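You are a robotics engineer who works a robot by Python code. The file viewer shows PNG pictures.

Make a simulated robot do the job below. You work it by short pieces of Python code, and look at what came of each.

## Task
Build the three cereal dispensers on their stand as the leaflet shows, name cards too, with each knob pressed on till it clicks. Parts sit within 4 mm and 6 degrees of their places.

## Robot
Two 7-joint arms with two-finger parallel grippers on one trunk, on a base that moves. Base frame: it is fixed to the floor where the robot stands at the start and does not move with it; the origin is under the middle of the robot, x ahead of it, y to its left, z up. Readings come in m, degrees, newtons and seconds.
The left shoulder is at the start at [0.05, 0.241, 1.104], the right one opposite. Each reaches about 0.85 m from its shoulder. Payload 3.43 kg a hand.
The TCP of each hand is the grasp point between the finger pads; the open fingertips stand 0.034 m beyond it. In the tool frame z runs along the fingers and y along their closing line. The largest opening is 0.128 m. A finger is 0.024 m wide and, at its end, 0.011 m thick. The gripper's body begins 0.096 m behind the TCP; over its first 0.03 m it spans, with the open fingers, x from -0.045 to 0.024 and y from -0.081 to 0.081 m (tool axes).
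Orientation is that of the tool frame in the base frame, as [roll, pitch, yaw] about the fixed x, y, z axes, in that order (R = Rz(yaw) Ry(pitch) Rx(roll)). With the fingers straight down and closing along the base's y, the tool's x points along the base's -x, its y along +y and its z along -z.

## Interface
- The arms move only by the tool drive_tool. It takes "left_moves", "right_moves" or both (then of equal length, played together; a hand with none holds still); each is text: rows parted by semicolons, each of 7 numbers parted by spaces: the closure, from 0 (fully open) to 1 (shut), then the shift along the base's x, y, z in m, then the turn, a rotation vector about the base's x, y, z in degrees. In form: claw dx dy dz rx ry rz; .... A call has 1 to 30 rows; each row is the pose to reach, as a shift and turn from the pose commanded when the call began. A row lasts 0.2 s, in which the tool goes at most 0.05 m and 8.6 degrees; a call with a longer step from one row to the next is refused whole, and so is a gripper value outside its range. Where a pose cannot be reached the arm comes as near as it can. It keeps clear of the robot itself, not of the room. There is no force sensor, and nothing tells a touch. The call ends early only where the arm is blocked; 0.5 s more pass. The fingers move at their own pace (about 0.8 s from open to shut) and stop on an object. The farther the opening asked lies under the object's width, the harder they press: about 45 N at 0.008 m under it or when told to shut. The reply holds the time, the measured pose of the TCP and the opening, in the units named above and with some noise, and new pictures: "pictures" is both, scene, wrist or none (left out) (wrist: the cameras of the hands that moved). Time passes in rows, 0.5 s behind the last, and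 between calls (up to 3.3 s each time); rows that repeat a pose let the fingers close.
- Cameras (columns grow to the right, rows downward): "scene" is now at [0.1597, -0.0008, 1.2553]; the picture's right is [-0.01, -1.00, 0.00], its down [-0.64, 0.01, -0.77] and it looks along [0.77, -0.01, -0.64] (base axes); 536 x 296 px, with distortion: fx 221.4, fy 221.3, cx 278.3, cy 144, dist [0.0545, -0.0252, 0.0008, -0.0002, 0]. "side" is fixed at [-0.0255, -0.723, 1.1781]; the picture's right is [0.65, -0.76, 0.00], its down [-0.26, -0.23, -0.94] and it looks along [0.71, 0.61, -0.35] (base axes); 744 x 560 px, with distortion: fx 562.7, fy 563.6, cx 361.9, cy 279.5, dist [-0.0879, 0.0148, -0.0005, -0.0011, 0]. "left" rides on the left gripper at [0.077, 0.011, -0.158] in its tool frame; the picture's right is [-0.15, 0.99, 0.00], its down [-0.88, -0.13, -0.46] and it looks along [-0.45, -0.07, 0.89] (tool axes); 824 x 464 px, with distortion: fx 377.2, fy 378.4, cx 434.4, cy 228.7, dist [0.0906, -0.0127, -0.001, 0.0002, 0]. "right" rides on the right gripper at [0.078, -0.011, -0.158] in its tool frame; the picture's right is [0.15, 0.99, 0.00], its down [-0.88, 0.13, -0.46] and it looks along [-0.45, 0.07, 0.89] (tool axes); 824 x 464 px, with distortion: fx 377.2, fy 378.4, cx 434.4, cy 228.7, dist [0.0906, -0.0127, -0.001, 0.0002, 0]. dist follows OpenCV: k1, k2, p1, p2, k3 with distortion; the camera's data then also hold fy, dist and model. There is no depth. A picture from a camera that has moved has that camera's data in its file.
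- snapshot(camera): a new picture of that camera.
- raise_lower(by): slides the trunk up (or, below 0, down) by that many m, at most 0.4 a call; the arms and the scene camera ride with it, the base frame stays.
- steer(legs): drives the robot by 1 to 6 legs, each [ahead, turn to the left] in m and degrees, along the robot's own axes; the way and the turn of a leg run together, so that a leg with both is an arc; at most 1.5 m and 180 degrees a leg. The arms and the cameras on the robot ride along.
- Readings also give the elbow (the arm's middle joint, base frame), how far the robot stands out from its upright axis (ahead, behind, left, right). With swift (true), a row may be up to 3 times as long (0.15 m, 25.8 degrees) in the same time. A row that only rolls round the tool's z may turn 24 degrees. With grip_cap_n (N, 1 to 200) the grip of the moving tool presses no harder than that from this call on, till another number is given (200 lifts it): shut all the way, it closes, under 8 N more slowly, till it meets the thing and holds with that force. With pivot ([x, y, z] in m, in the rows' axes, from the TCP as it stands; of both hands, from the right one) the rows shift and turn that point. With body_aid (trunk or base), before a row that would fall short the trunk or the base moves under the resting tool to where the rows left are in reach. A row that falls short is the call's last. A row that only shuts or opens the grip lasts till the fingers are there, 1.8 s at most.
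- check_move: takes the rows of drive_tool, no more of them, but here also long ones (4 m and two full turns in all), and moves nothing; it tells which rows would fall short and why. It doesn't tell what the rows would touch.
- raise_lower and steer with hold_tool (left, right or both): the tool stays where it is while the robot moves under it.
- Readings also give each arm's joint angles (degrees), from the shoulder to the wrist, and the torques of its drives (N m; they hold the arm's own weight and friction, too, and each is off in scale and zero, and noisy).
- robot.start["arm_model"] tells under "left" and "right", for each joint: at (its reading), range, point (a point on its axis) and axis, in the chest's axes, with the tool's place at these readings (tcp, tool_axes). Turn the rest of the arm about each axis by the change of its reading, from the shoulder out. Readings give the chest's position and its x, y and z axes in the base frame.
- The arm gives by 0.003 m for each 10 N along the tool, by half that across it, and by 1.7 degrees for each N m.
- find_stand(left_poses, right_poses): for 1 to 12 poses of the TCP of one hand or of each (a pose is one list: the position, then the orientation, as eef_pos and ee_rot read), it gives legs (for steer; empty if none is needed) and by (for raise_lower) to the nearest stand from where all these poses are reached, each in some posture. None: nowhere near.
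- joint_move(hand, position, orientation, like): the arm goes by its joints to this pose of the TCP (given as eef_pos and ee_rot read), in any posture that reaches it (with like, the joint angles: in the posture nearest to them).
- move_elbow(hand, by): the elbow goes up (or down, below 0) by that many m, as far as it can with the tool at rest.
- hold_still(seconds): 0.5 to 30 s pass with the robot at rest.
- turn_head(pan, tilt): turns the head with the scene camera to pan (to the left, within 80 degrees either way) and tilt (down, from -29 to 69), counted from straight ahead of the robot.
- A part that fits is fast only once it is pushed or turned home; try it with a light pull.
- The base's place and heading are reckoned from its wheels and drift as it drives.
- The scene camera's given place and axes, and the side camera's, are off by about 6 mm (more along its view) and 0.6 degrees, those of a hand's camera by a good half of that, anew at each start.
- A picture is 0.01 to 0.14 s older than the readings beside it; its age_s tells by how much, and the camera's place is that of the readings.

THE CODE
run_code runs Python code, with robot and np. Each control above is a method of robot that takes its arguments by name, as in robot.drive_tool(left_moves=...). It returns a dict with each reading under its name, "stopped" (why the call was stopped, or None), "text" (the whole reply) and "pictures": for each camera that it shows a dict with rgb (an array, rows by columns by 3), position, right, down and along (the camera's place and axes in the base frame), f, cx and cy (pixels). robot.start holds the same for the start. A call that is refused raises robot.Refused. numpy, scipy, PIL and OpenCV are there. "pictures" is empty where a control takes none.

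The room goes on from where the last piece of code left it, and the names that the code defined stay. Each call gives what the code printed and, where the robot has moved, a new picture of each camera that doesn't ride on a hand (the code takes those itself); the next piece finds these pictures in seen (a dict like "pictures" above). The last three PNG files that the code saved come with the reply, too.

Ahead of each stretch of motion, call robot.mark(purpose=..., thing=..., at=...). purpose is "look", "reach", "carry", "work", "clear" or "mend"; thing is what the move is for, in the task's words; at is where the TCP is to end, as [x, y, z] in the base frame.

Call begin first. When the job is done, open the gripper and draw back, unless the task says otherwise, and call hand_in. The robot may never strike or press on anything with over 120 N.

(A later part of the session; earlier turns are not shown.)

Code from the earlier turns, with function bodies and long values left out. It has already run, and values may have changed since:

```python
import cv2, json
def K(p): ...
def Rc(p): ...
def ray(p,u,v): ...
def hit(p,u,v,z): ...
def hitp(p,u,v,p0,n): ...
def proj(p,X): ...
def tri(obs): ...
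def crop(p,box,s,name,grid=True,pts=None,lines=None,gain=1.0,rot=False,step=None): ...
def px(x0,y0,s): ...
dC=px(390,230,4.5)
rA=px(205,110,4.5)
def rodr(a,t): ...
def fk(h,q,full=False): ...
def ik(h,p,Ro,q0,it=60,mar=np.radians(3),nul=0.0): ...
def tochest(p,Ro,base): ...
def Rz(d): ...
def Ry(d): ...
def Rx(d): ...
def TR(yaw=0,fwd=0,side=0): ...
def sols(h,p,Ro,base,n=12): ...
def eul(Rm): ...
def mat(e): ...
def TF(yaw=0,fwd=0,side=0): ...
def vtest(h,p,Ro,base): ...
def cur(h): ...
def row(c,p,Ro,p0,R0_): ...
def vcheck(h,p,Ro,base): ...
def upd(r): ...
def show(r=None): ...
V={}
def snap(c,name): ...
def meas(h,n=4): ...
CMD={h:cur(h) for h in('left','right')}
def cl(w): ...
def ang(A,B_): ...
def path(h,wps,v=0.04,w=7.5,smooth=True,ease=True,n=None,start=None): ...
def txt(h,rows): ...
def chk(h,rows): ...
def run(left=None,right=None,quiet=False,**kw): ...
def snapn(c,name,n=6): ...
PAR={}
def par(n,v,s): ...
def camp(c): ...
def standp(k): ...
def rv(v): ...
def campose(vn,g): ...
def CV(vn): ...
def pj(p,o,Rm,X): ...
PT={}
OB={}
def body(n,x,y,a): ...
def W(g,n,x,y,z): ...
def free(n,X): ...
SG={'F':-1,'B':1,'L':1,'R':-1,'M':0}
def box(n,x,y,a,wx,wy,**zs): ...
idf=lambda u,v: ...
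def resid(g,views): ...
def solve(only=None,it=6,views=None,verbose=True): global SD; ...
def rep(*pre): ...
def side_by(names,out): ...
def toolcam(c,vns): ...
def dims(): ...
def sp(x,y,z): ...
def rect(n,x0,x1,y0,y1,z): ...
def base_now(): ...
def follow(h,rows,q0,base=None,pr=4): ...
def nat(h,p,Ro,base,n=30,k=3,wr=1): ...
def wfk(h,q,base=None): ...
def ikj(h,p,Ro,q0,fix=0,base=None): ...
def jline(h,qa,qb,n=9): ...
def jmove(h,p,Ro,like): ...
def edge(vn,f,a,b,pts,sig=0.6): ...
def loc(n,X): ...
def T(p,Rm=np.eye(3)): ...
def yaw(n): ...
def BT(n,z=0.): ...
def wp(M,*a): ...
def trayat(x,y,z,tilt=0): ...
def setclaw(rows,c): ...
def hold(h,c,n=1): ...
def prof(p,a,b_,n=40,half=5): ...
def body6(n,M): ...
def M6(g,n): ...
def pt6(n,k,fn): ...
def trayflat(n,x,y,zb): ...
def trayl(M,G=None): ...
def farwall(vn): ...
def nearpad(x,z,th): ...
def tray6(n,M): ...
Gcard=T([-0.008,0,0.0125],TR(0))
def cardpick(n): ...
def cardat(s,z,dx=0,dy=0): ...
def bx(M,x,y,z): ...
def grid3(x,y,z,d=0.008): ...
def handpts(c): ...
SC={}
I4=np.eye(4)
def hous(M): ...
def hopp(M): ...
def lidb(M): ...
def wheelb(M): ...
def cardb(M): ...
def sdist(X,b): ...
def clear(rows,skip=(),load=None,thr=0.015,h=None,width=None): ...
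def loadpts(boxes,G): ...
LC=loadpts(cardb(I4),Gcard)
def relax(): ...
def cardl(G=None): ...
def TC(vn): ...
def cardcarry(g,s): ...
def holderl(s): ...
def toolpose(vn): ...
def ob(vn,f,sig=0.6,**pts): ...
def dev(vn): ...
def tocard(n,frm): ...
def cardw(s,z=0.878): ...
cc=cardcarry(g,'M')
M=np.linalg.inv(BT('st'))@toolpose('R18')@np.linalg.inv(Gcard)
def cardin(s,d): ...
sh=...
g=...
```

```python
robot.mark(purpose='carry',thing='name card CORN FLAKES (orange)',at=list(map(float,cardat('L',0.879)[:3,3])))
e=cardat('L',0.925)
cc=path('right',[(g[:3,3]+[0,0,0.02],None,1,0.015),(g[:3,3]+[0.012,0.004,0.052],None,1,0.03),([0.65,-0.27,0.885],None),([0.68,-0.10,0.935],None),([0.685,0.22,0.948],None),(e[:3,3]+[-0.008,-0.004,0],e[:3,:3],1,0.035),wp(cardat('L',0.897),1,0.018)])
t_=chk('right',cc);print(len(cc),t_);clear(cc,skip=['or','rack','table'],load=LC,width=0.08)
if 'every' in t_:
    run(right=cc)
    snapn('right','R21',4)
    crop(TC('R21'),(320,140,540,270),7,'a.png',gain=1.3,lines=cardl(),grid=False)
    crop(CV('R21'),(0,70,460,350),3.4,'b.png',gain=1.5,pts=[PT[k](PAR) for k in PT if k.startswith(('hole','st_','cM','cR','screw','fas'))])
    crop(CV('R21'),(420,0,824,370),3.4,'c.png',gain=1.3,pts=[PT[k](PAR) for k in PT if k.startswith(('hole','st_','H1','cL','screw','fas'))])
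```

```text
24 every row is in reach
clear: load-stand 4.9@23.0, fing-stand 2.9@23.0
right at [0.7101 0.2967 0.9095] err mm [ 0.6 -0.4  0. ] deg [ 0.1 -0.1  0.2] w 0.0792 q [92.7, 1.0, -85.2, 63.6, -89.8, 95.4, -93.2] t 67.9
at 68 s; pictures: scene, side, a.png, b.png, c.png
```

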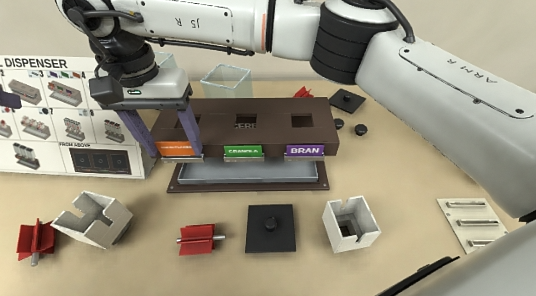

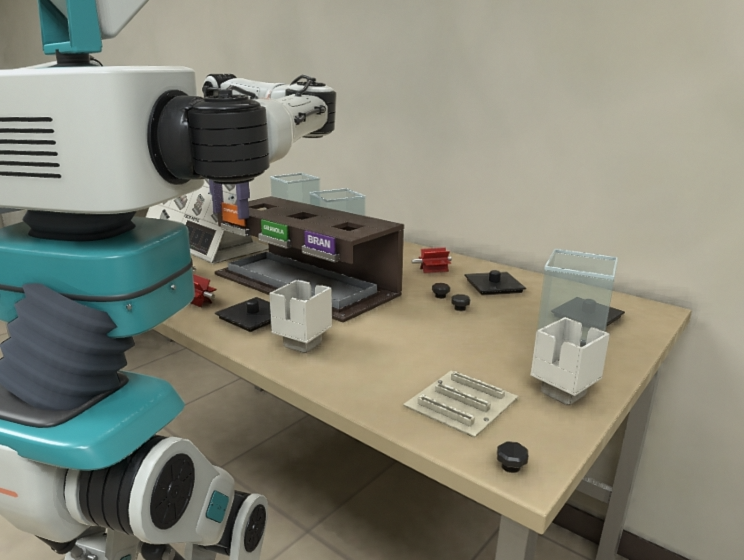

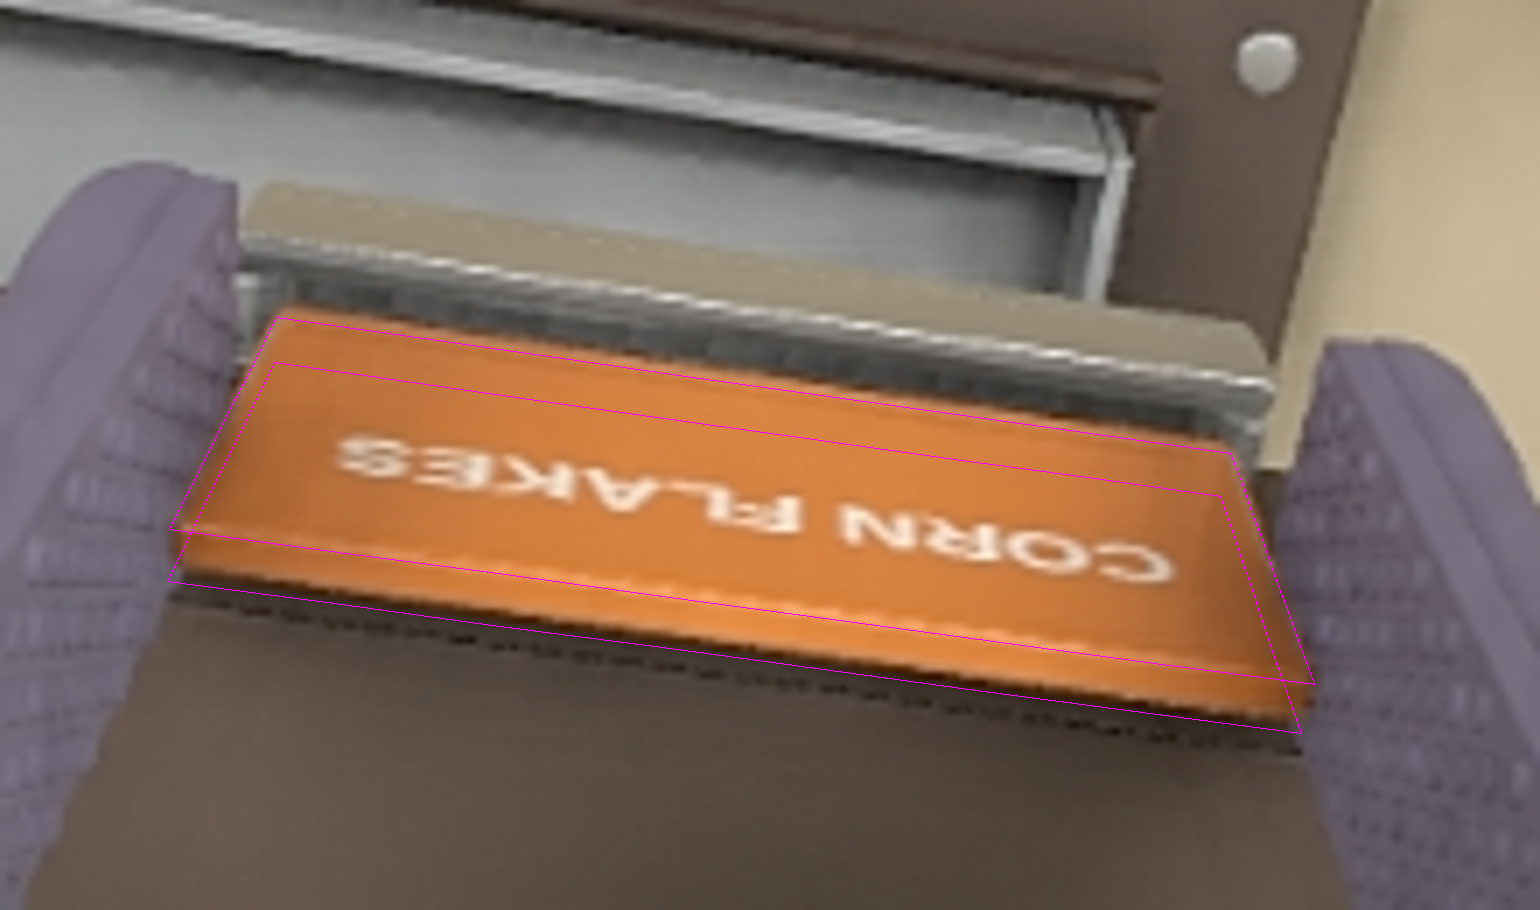

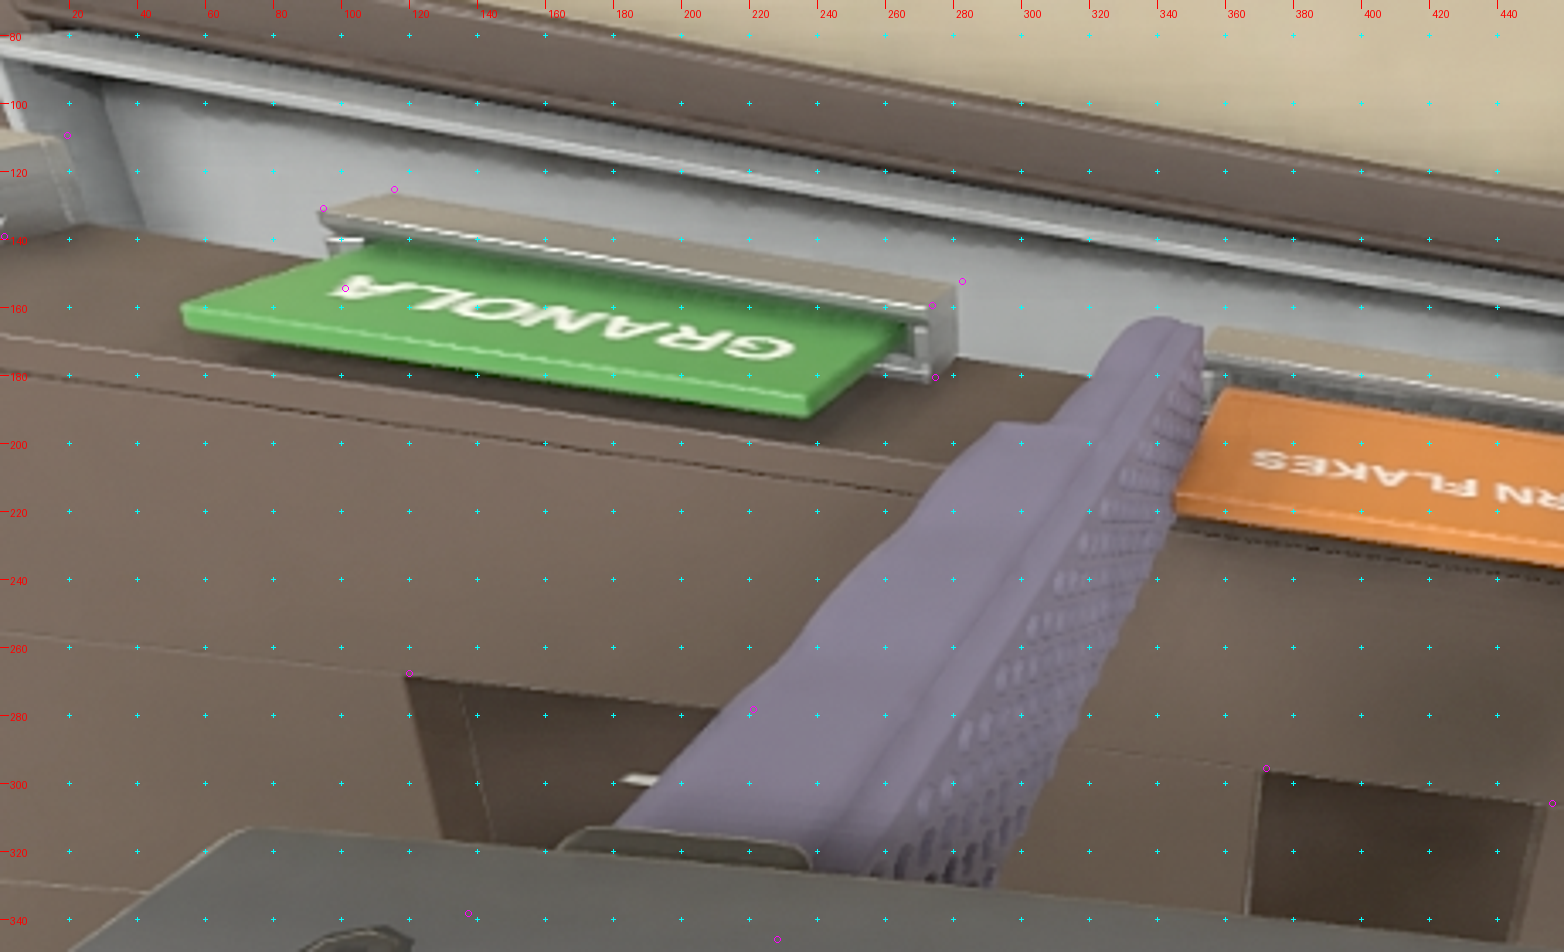

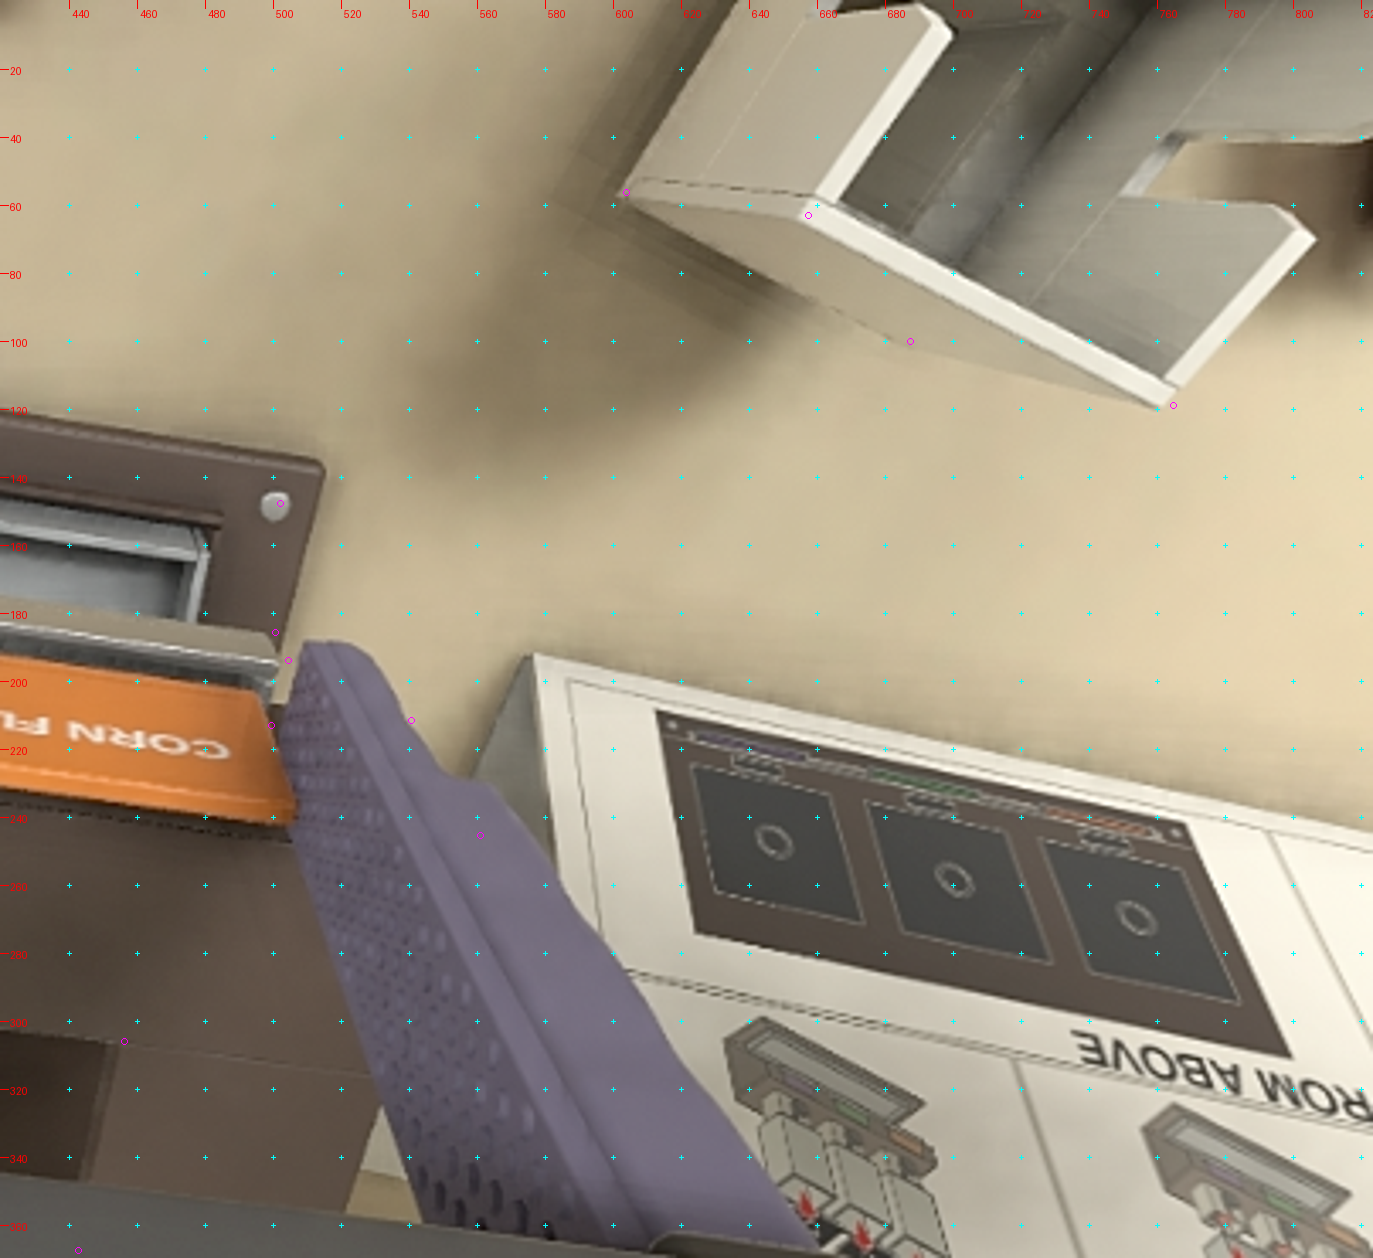

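```python
ob('R21',px(0,70,3.4),cM_FBR=(391,193),cM_FTR=(318,212),cM_FBL=(955,283),holeM_FR=(401,676),holeL_FR=(1255,769),holeL_FL=(1546,804))
ob('R21',px(420,0,3.4),screwFL=(275,506),H1_FRb=(619,195),H1_FRt=(797,217),H1_BRt=(1160,409),leaf_BR=(533,654))
ob('R21',px(320,140,7),cL_FBR=(267,181),cL_FBL=(1246,324),cL_FTL=(1276,382))
solve(verbose=False);print(np.abs(resid(PAR,['R21'])).max());rep('right','st','H1');d=dev('R21')
M=np.linalg.inv(BT('st'))@toolpose('R21')@np.linalg.inv(Gcard);print('card top in stand frame',M[:3,3])
cardin('L',[-0.0011,0.0008,0.0004])
snapn('right','R22',3)
crop(TC('R22'),(320,140,540,270),6,'a.png',gain=1.3,lines=cardl(),grid=False)
```

```text
2.0452970339894705
right .t0=2.24(0.23) .r0=0.13(0.06) .t1=-1.54(0.38) .r1=-0.01(0.05) .t2=6.87(0.96) .r2=-0.12(0.05)
st .x=800.96(0.37) .y=162.05(0.28) .a=0.28(0.06)
H1 .x=605.43(0.49) .y=459.07(0.51) .a=74.10(0.16)
true - commanded mm [-0.7  0.   1. ] deg [ 0.09 -0.02  0.18]
card top in stand frame [-0.0835  0.1356  0.898 ]
right at [0.7101 0.2958 0.8929] err mm [-0.6 -0.2  1.8] deg [ 0.  -0.1  0.2] w 0.0792 q [91.0, 1.2, -86.2, 63.8, -90.7, 93.8, -93.3] t 69.0
at 69 s; pictures: scene, side, R22.png, a.png
```

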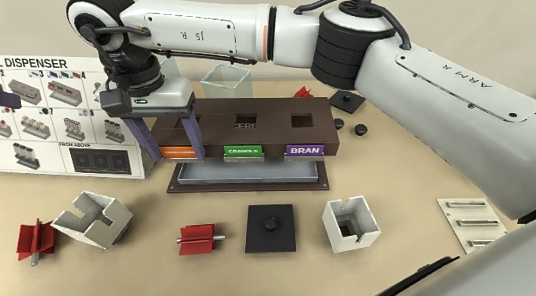

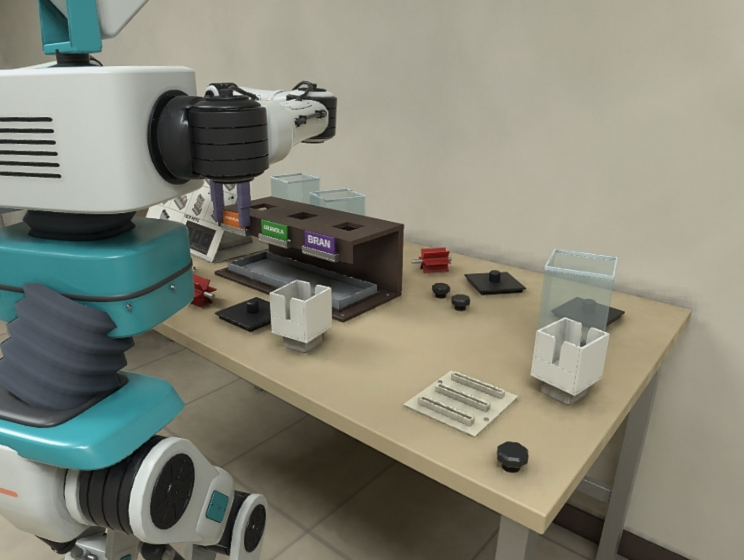

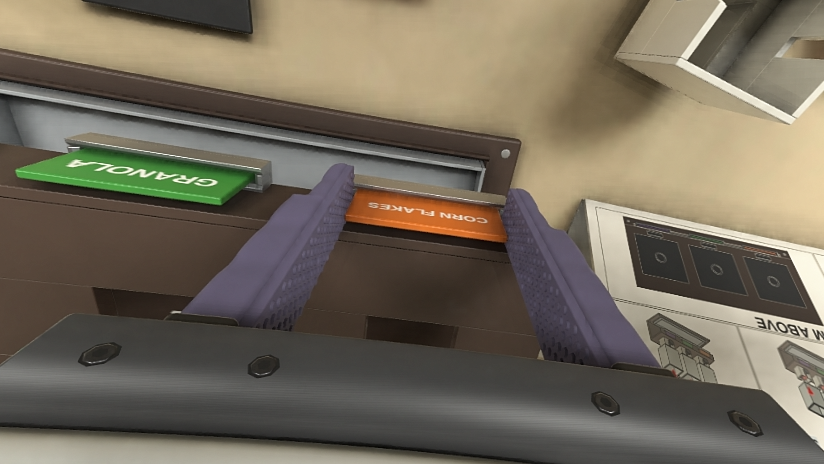

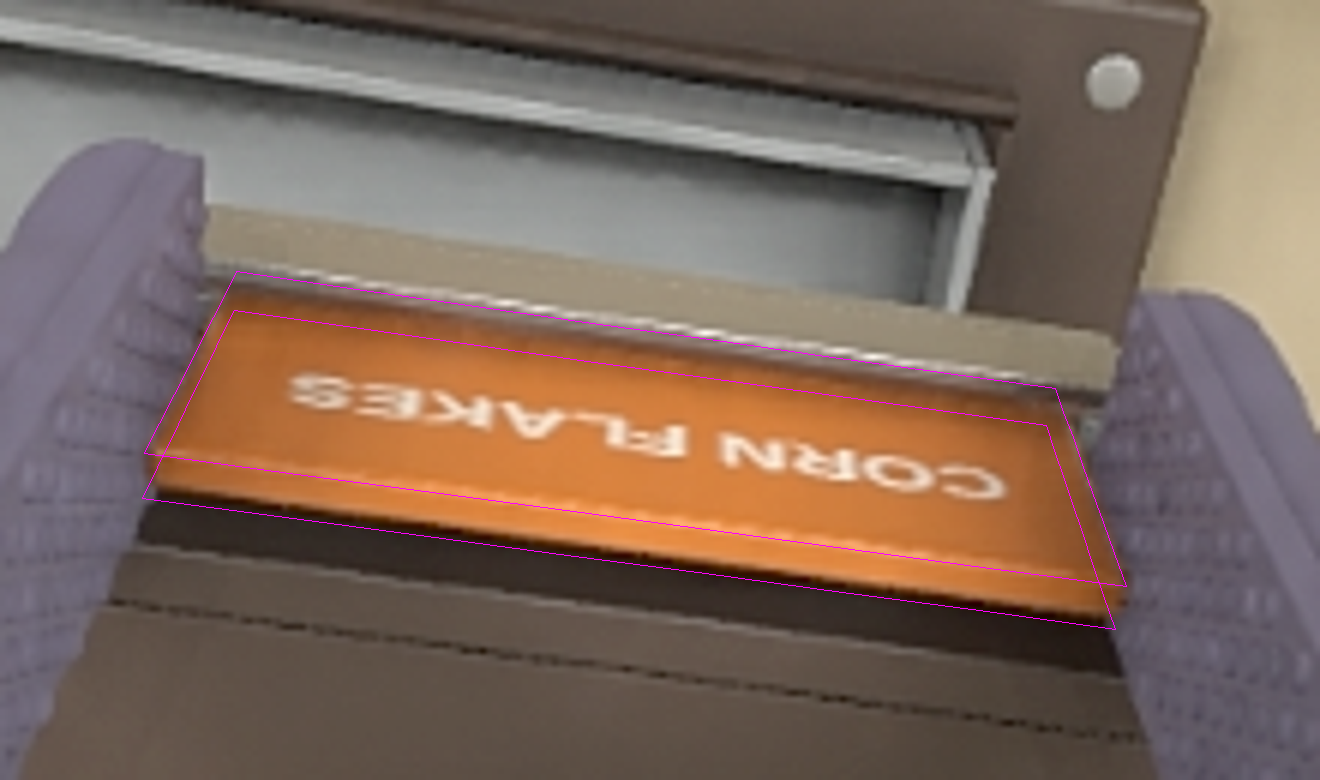

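```python
SC['or']=cardb(BT('st')@T([-0.0827,0.1353,0.878]))
HH=PAR['Hz']-PAR['Hb'];print(HH)
def grip(pt,Rm,back=0.017): return T(np.array(pt)-back*Rm[:,2],Rm)
def Gh(tilt): return grip([0,0,HH-0.02],TF(0,tilt))     # housing frame: origin at the middle of the body's underside
def hpick(n,tilt): return BT(n,PAR['Hb'])@Gh(tilt)
def hat(s,dz,tilt): return BT('st')@T([0,SG[s]*PAR['pitch'],PAR['zs']+dz])@Gh(tilt)
def up(M,dz,dx=0,dy=0): return T([dx,dy,dz])@M
c=cl(0.105)
p0,R0c=CMD['right'];g3=hpick('H3',10)
r1=path('right',[(p0+[-0.006,0,0.02],None,cl(0.1),0.02),(p0+[-0.02,-0.04,0.06],TR(-10),c,0.035),([0.70,0.0,0.97],TR(-75)),([0.71,-0.28,0.96],TR(-145)),wp(up(g3,0.075),c,0.035)],w=8)
r2=path('right',[wp(g3,c,0.025)],start=r1[-1])
r3=path('right',[wp(up(g3,0.03),1,0.02),wp(up(g3,0.14,0,0.03),1),wp(up(hat('R',0.075,10),0,-0.02,-0.12),1),wp(hat('R',0.045,10),1,0.03),wp(hat('R',0,10),1,0.015)],start=r2[-1])
g2=hpick('H2',-12)
r4=path('right',[wp(hat('R',0.06,10),c),wp(up(g2,0.15,0.06),c),wp(up(g2,0.07),c),wp(g2,c)],start=r3[-1])
r5=path('right',[wp(up(g2,0.05),1),wp(up(g2,0.2,0.05,0.08),1),wp(hat('M',0.06,-12),1),wp(hat('M',0,-12),1)],start=r4[-1])
def chk2(h,segs):
    rows=sum(segs,[]);idx=np.unique(np.r_[np.cumsum([len(s) for s in segs])-1,np.linspace(0,len(rows)-1,30-len(segs)).round().astype(int)])
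    full=txt(h,rows).split('; ');t_=robot.check_move(**{h+'_moves':'; '.join(full[i] for i in idx)})['text']
    return t_ if 'every' in t_ else (t_,idx.tolist(),np.cumsum([len(s) for s in segs]).tolist())
print(len(r1),chk2('right',[r1,r2,r3]));print(chk2('right',[r1,r2,r3,r4,r5]))
clear(r1+r2);LH=loadpts(hous(I4),Gh(10));clear(r3,skip=['H3'],load=LH,width=0.0755)
g1=hpick('H1',25)
l1=path('left',[([0.64,0.55,1.0],TR(-40,15),c),wp(up(g1,0.085),c,0.03)],w=8)
l2=path('left',[wp(g1,c,0.025)],start=l1[-1])
l3=path('left',[wp(up(g1,0.03),1,0.02),(up(g1,0.17,0.03,-0.03)[:3,3],TF(50,25),1),wp(up(hat('L',0.075,25),0,-0.05,0.02),1),wp(hat('L',0.045,25),1,0.03),wp(hat('L',0,25),1,0.015)],start=l2[-1])
print(len(l1),chk2('left',[l1,l2,l3]));clear(l1+l2);clear(l3,skip=['H1'],load=loadpts(hous(I4),Gh(25)),width=0.0755)
```

```text
0.07476830890910291
27 every row is in reach
every row is in reach
clear: fing-stand 4.5@0.0, fing-or -0.6@0.5, fing-H3 14.5@28.5
clear: load-table 8.5@0.0, load-stand -5.5@19.0
18 ('left hand would fall short: row 2, 3, 4, 5, 6, 7, 8, 9, 10, 11, 12, 13, 14, 15, 16, 17, 18, 19, 20, 21, 22, 23, 24, 25, 26, 27 (row 2: joint 7 at its end (1 is at the shoulder); short by 0.01 m and 6.0 degrees; the last pose is in reach with the trunk moved by -0.15 m; with body_aid the robot looks for a place from which the rows are in reach)', [0, 2, 3, 5, 6, 8, 9, 11, 12, 14, 15, 17, 18, 20, 22, 23, 25, 26, 28, 29, 31, 32, 34, 35, 37, 38, 40], [18, 23, 41])
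clear: fing-H1 14.1@21.5
clear: load-table 8.9@0.0, load-stand -4.4@16.5
at 69 s; pictures: scene, side
```

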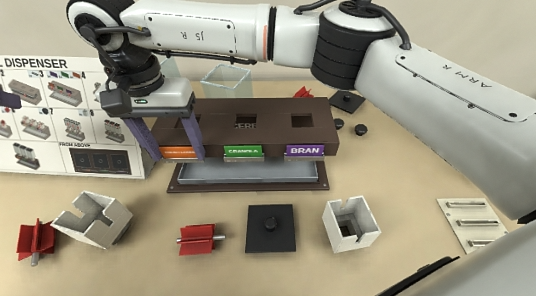

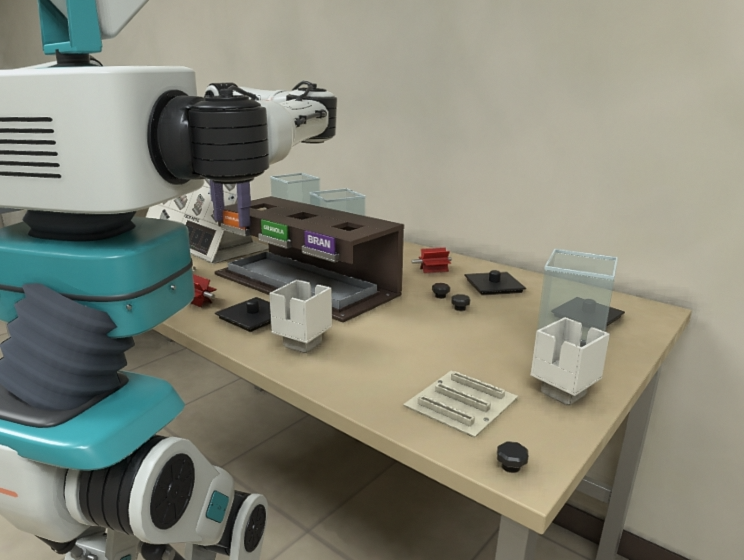

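```python
def Gh(tilt,fr=TF): return grip([0,0,HH-0.02],fr(0,tilt))
def hpick(n,tilt,fr=TF): return BT(n,PAR['Hb'])@Gh(tilt,fr)
def hat(s,dz,tilt,fr=TF): return BT('st')@T([0,SG[s]*PAR['pitch'],PAR['zs']+dz])@Gh(tilt,fr)
r1=path('right',[(p0+[-0.004,0,0.032],None,cl(0.1),0.02),(p0+[-0.015,-0.04,0.065],TR(-10),c,0.035),([0.70,0.0,0.97],TR(-75)),([0.71,-0.28,0.96],TR(-145)),wp(up(g3,0.075),c,0.035)],w=8)
print(len(r1),chk2('right',[r1,r2,r3]));clear(r1+r2)
g1=hpick('H1',25,TR)
l1=path('left',[([0.64,0.55,0.99],TR(35,32),c),wp(up(g1,0.075),c,0.03)],w=7)
l2=path('left',[wp(g1,c,0.025)],start=l1[-1])
l3=path('left',[wp(up(g1,0.03),1,0.02),(up(g1,0.17,0.03,-0.03)[:3,3],TR(50,25),1),wp(up(hat('L',0.075,25,TR),0,-0.05,0.02),1),wp(hat('L',0.045,25,TR),1,0.03),wp(hat('L',0,25,TR),1,0.015)],start=l2[-1])
print(len(l1),chk2('left',[l1,l2,l3]));clear(l1+l2);clear(l3,skip=['H1'],load=loadpts(hous(I4),Gh(25,TR)),width=0.0755)
```

```text
27 every row is in reach
clear: fing-stand 2.3@0.0, fing-or -1.7@0.0, fing-H3 14.5@28.5
10 ('left hand would fall short: row 19, 20, 21, 22, 23, 24, 25, 26, 27 (row 19: the arm would meet the other arm; short by 0.018 m and 6.0 degrees; the last pose is in reach with the trunk moved by -0.15 m; with body_aid the robot looks for a place from which the rows are in reach)', [0, 1, 2, 4, 5, 6, 7, 9, 10, 11, 12, 14, 15, 16, 17, 18, 20, 21, 22, 23, 25, 26, 27, 28, 30, 31, 32], [10, 15, 33])
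clear: fing-H1 14.1@12.0
clear: load-table 8.9@0.0, load-stand -4.4@16.5
at 69 s; pictures: scene, side
```

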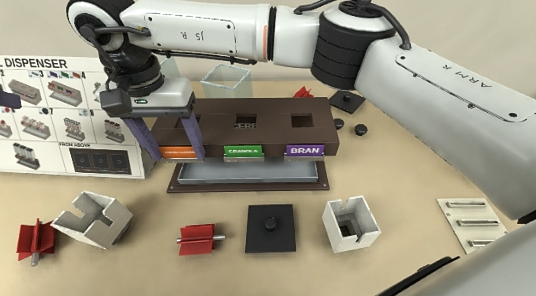

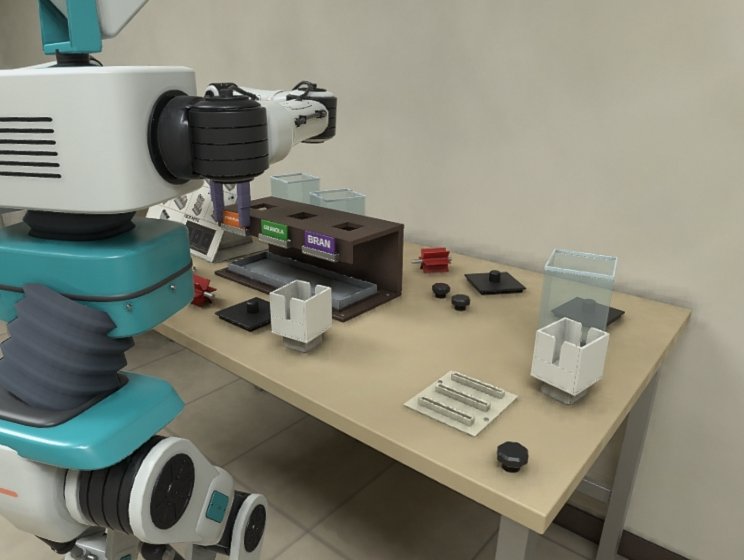

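```python
robot.mark(purpose='clear',thing='name card CORN FLAKES (orange)',at=list(map(float,CMD['right'][0])))
run(right=hold('right',cl(0.1)))
r1=path('right',[(p0+[-0.004,0,0.032],None,cl(0.1),0.02),(p0+[-0.015,-0.04,0.065],TR(-10),c,0.035),([0.70,0.0,0.97],TR(-75)),([0.71,-0.28,0.96],TR(-145)),wp(up(g3,0.075),c,0.035)],w=8)
clear(r1)
l1=path('left',[([0.64,0.55,0.99],TR(35,32),c),wp(up(g1,0.075),c,0.025)],v=0.03,w=5.5)
robot.mark(purpose='reach',thing='dispenser housings',at=list(map(float,g3[:3,3])))
run(right=r1,left=hold('left',0,len(r1)-len(l1))+l1)
snapn('right','R23',3);snapn('left','L3',3)
hp=lambda n:[PT[k](PAR) for k in PT if k.startswith(n+'_')]
crop(CV('R23'),(280,60,600,340),4,'a.png',gain=0.85,pts=hp('H3'))
crop(CV('L3'),(280,60,600,340),4,'b.png',gain=0.9,pts=hp('H1'))
```

```text
right at [0.7115 0.296  0.8924] err mm [ 0.8 -0.   1.3] deg [ 0.  -0.1  0.2] w 0.1 q [90.9, 1.2, -86.3, 63.9, -90.8, 93.7, -93.3] t 69.8
clear: fing-stand 2.3@0.0, fing-or 9.1@0.0
left at [0.6035 0.4532 0.8953] err mm [0.  1.  1.3] deg [-0.2 -0.  -0.2] w 0.1049 q [98.4, 38.4, -97.5, 110.5, -106.0, 98.3, -60.0] t 76.4
right at [ 0.7324 -0.4779  0.8949] err mm [ 0.9 -0.4 -0.4] deg [-0.   0.   0.1] w 0.1052 q [92.6, 119.2, -85.3, 95.1, -92.5, 87.2, 10.6] t 76.4
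at 76 s; pictures: scene, side, L3.png, a.png, b.png
```

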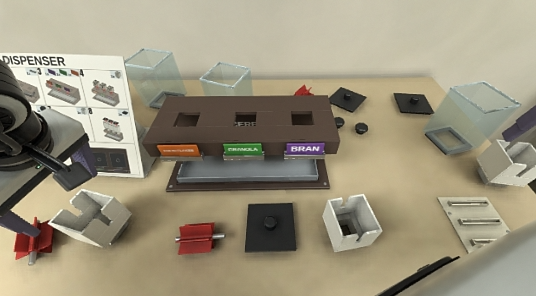

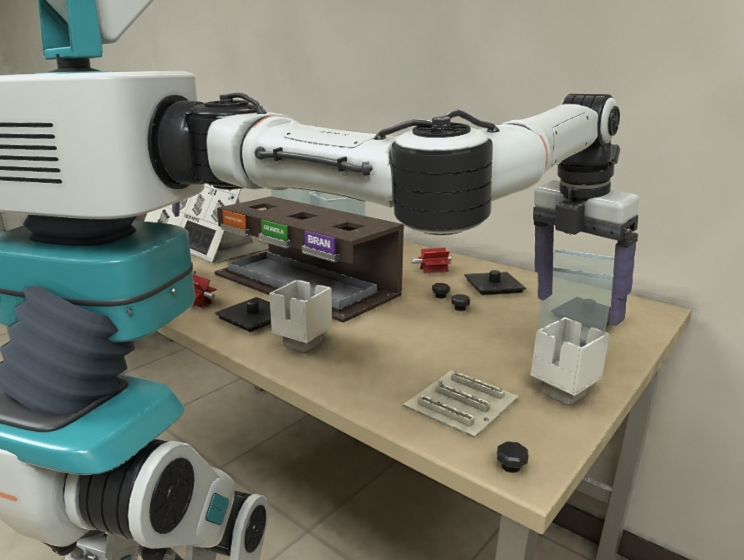

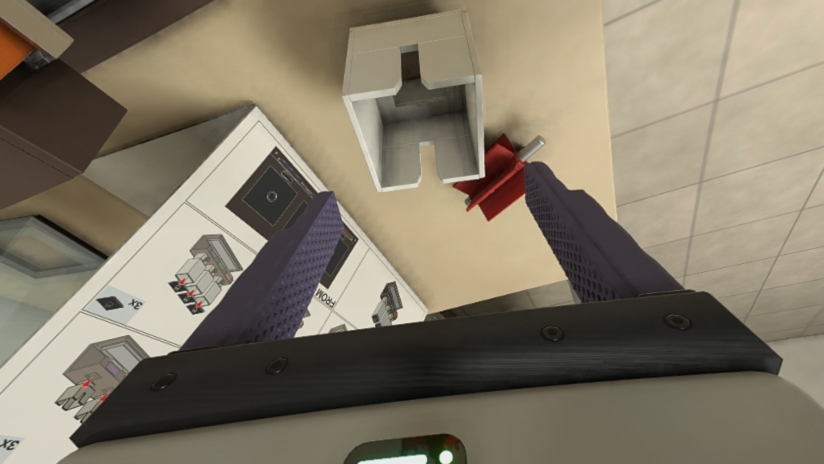

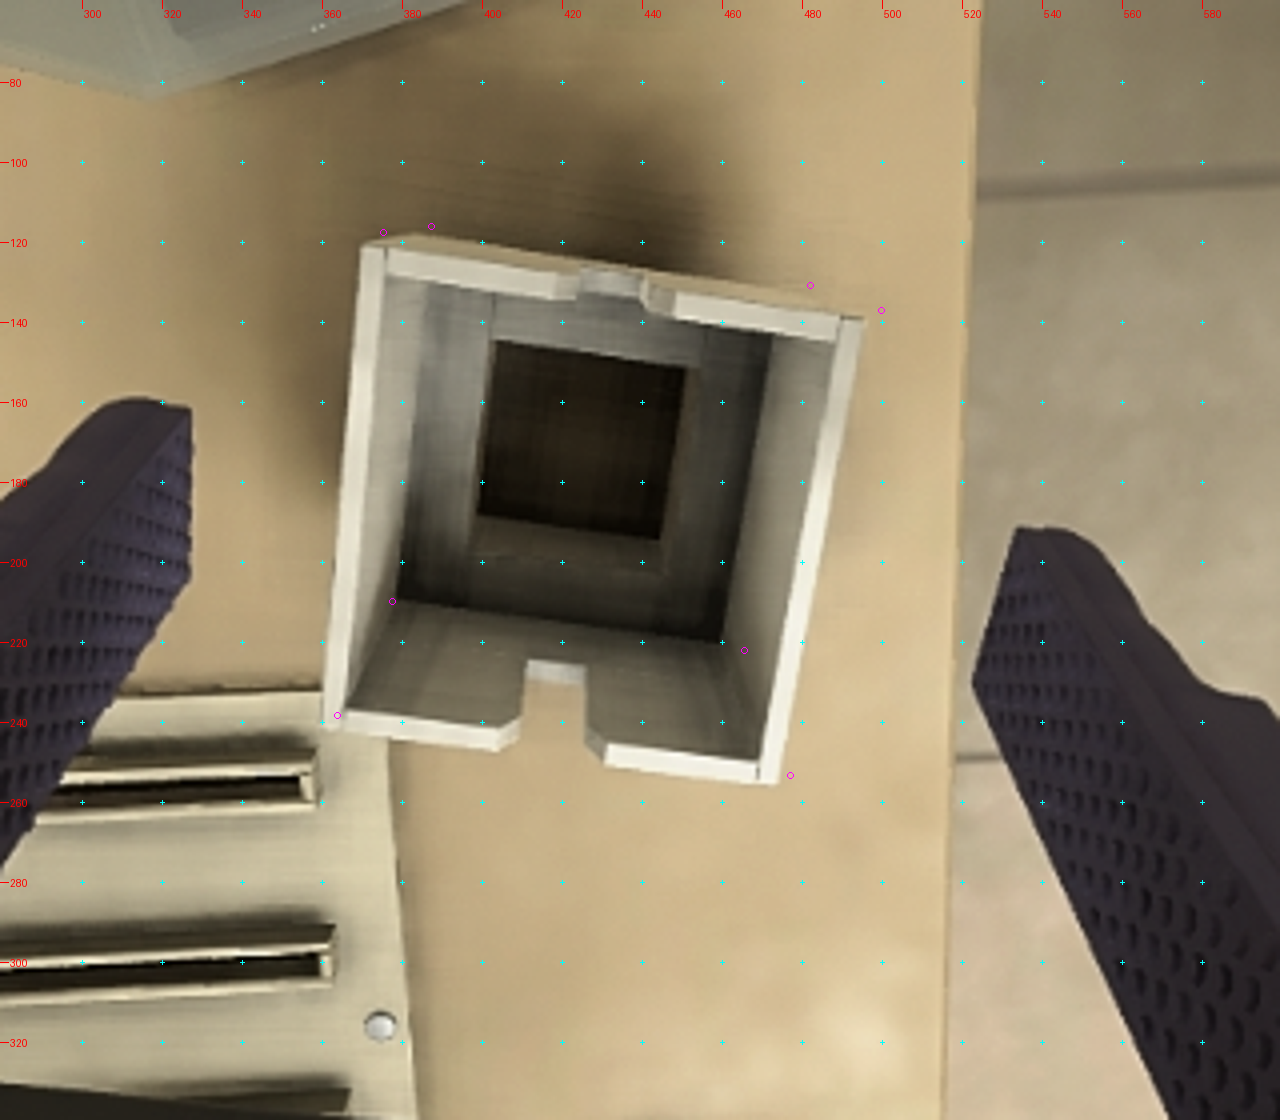

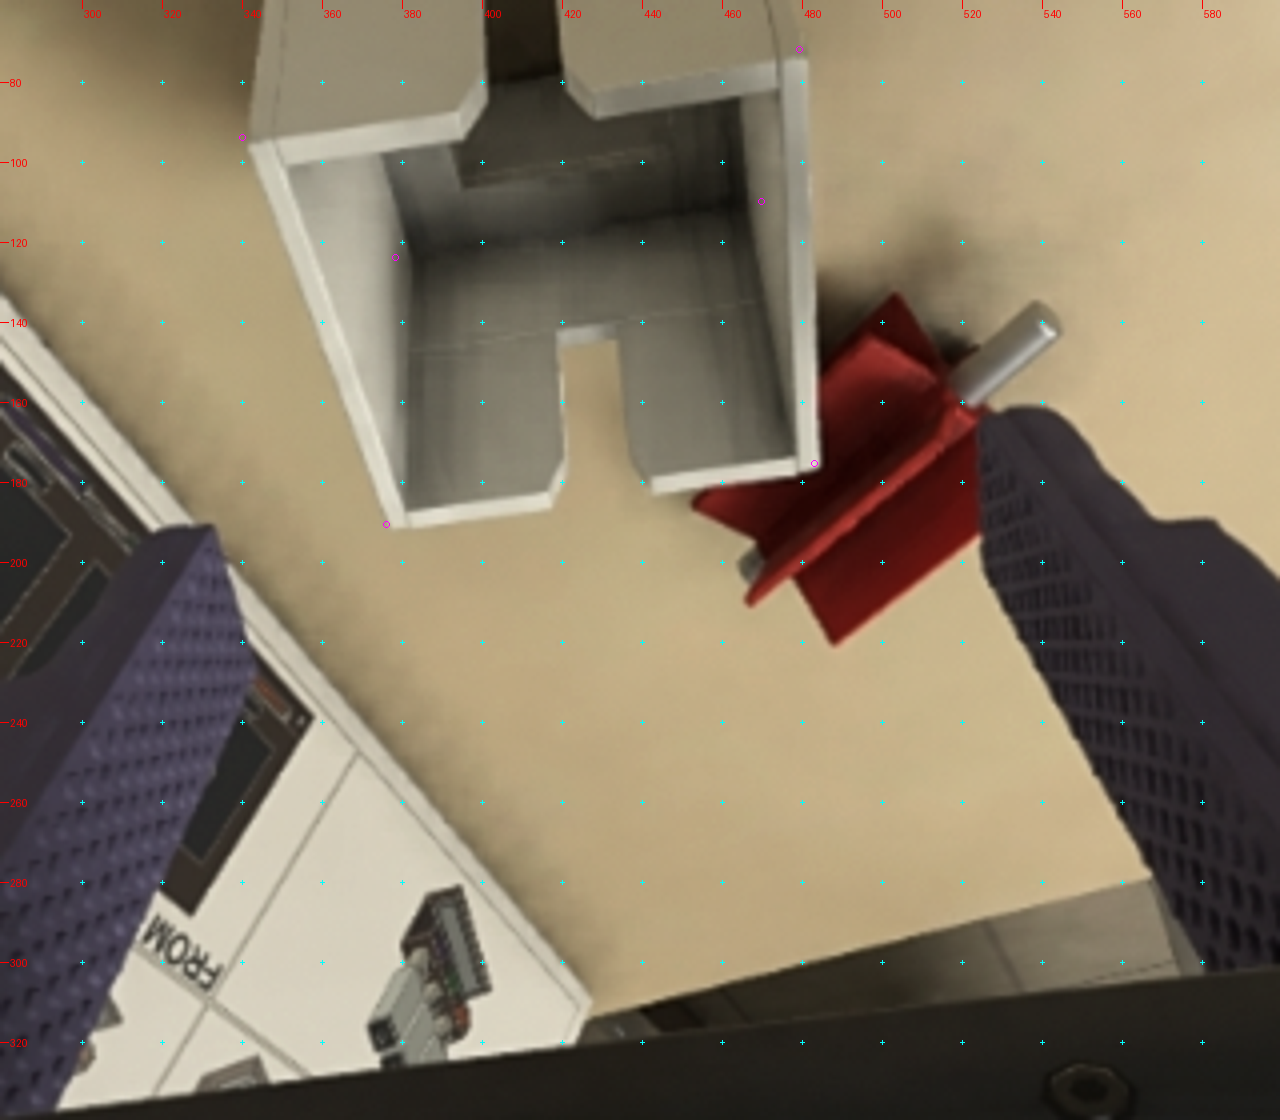

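```python
for hh_,vn in(('l','TL'),('r','TR')):
    par(hh_+'ox',0,0.001);par(hh_+'oy',0,0.001)
    for a,sa in(('p',1),('m',-1)):
        for b,sb in(('p',1),('m',-1)):
            PT[f'{hh_}f{a}{b}']=lambda g,sa=sa,sb=sb,hh_=hh_:(g[hh_+'ox']+sa*g['fx'],g[hh_+'oy']+sb*g['fy'],g['fz'])
    OB[vn]={hh_+k:v for k,v in OB[vn].items()}
f=px(280,60,4)
ob('R23',f,H3_BLt=(361,244),H3_BRt=(864,318),H3_FRt=(778,785),H3_FLt=(322,727),H3_BLb=(415,233))
free('rscrew',hit(CV('R23'),*f(380,1026),0.7225));ob('R23',f,rscrew=(380,1026));ob('R13',px(290,0,5),rscrew=(353,246));ob('side0',dC,rscrew=(433,852));ob('right0',rA,rscrew=(522,511))
ob('L3',f,H1_FRt=(247,143),H1_FLt=(807,57),H1_BLt=(821,471),H1_BRt=(392,530),W1_long=(1044,318))
ob('L3',idf,leaf_BR=(254.5,104.5,2),H1_FRb=(350.5,27.5,1.5),H1_FLb=(464,10,1.5))
solve();rep('left','right','st','H1','H3','H2','lox','loy','rox','roy');dev('R23');dev('L3');dims()
```

```text
scene0 rms 0.61 []
side0 rms 0.76 []
right0 rms 0.61 []
left0 rms 0.96 [('H3_FRt', [-2.9, 0.1])]
L1 rms 0.81 [('H1_BLt', [2.5, 0.5])]
R1 rms 0.71 []
S2 rms 0.71 []
TL rms 0.47 []
TR rms 0.51 []
R2 rms 0.68 []
S5 rms 0.77 []
D3 rms 0.49 []
R5 rms 0.41 []
S6 rms 0.52 []
D4 rms 0.79 []
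R6 rms 0.78 []
S8 rms 0.51 []
D8 rms 0.78 []
R11 rms 0.30 []
R10 rms 0.58 []
R4 rms 1.08 [('H3_FLb', [-2.0, -0.2])]
R13 rms 0.31 []
R15 rms 1.14 [('cM_FBL', [-2.0, -0.0]), ('cL_FBR', [-2.8, -0.4])]
R18 rms 0.54 []
R21 rms 0.60 []
R23 rms 0.52 []
L3 rms 0.83 []
left .t0=1.09(0.62) .r0=-0.25(0.09) .t1=-0.42(0.79) .r1=0.41(0.07) .t2=-8.29(0.96) .r2=0.05(0.06)
right .t0=3.17(0.35) .r0=0.12(0.06) .t1=-1.52(0.54) .r1=-0.02(0.05) .t2=6.46(0.92) .r2=-0.09(0.05)
st .x=800.81(0.35) .y=162.53(0.31) .a=0.25(0.05)
H1 .x=605.59(0.47) .y=459.34(0.51) .a=74.05(0.14)
H3 .x=733.89(0.45) .y=-476.74(0.47) .a=-10.22(0.15)
H2 .x=586.87(0.35) .y=-55.80(0.38) .a=10.17(0.25)
lox =0.00(0.65)
loy =-0.01(0.54)
rox =0.16(0.45)
roy =0.98(0.30)
true - commanded mm [1.2 0.5 0.4] deg [-0.02  0.06 -0.01]
true - commanded mm [-1.5  1.2  0.9] deg [-0.07 -0.05 -0.16]
{'zs': 879.9, 'pitch': 135.1, 'hh': 25.4, 'xf': -75.4, 'xb': 89.5, 'hw': 209.7, 'zf': 835.3, 'sx': -87.8, 'sxb': 70.0, 'sy': 198.0, 'sz': 730.4, 'bx': -98.1, 'by': 209.1, 'bz': 727.0, 'rx': -82.0, 'ry': 185.2, 'rz': 735.0, 'cx0': -89.1, 'cx1': -76.4, 'cl': 44.7, 'cz1': 849.4, 'cz0': 835.0, 'lw': 53.3, 'lz': 731.5, 'lk': 753.7, 'Hw': 37.7, 'Hd': 37.8, 'Hz': 824.5, 'Hb': 749.9, 'tl': 179.4, 'tw': 59.8, 'tz': 739.4, 'pw': 52.8, 'pz': 888.3, 'cw': 39.9, 'cz': 765.1, 'cp': 45.0, 'fx': 11.7, 'fy': 64.8, 'fz': 33.8, 'th': 21.7, 'lox': 0.0, 'loy': -0.0, 'rox': 0.2, 'roy': 1.0}
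at 76 s; pictures: none, as the robot has not moved
```

```python
def FX(h): k=h[0];return T([-PAR[k+'ox'],-PAR[k+'oy'],0])
HH=PAR['Hz']-PAR['Hb']
GR=Gh(10)@FX('right');GL=Gh(25,TR)@FX('left')
g3=BT('H3',PAR['Hb'])@GR;g1=BT('H1',PAR['Hb'])@GL
run(right=path('right',[wp(g3,c,0.022)]),left=path('left',[wp(g1,c,0.022)]))
run(right=hold('right',1.,2),left=hold('left',1.,2),grip_cap_n=30)
snapn('right','R24',3);snapn('left','L4',3)
def housl(G):
    Gi=np.linalg.inv(G);a=.0377
    L_=[[(x,y,HH) for x,y in[(-a,-a),(a,-a),(a,a),(-a,a),(-a,-a)]]]+[[(x,y,0),(x,y,HH)] for x in(-a,a) for y in(-a,a)]+[[(x,-a,0),(x,a,0)] for x in(-a,a)]
    return [[(Gi@[*q,1])[:3] for q in l] for l in L_]
crop(TC('R24'),(290,60,580,350),4,'a.png',gain=1.0,lines=housl(GR))
crop(TC('L4'),(290,60,580,350),4,'b.png',gain=1.0,lines=housl(GL))
```

```text
left at [0.6027 0.4531 0.8207] err mm [-0.9  0.7  0.8] deg [-0.2 -0.  -0.1] w 0.1049 q [91.6, 37.4, -102.3, 109.4, -113.7, 92.3, -56.9] t 77.9
right at [ 0.7313 -0.4757  0.8213] err mm [ 0.3 -0.5  0.1] deg [ 0.1 -0.   0.1] w 0.1052 q [91.0, 119.6, -96.9, 95.8, -93.1, 74.3, 11.5] t 77.9
left at [0.6026 0.453  0.8207] err mm [-1.   0.6  0.8] deg [-0.2 -0.  -0.1] w 0.0757 q [91.6, 37.4, -102.3, 109.4, -113.7, 92.3, -56.8] t 79.6
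right at [ 0.7313 -0.4757  0.821 ] err mm [ 0.3 -0.5 -0.2] deg [ 0.  -0.  -0.1] w 0.0753 q [90.9, 119.6, -96.9, 95.8, -93.0, 74.2, 11.5] t 79.6
at 80 s; pictures: scene, side, L4.png, a.png, b.png
```

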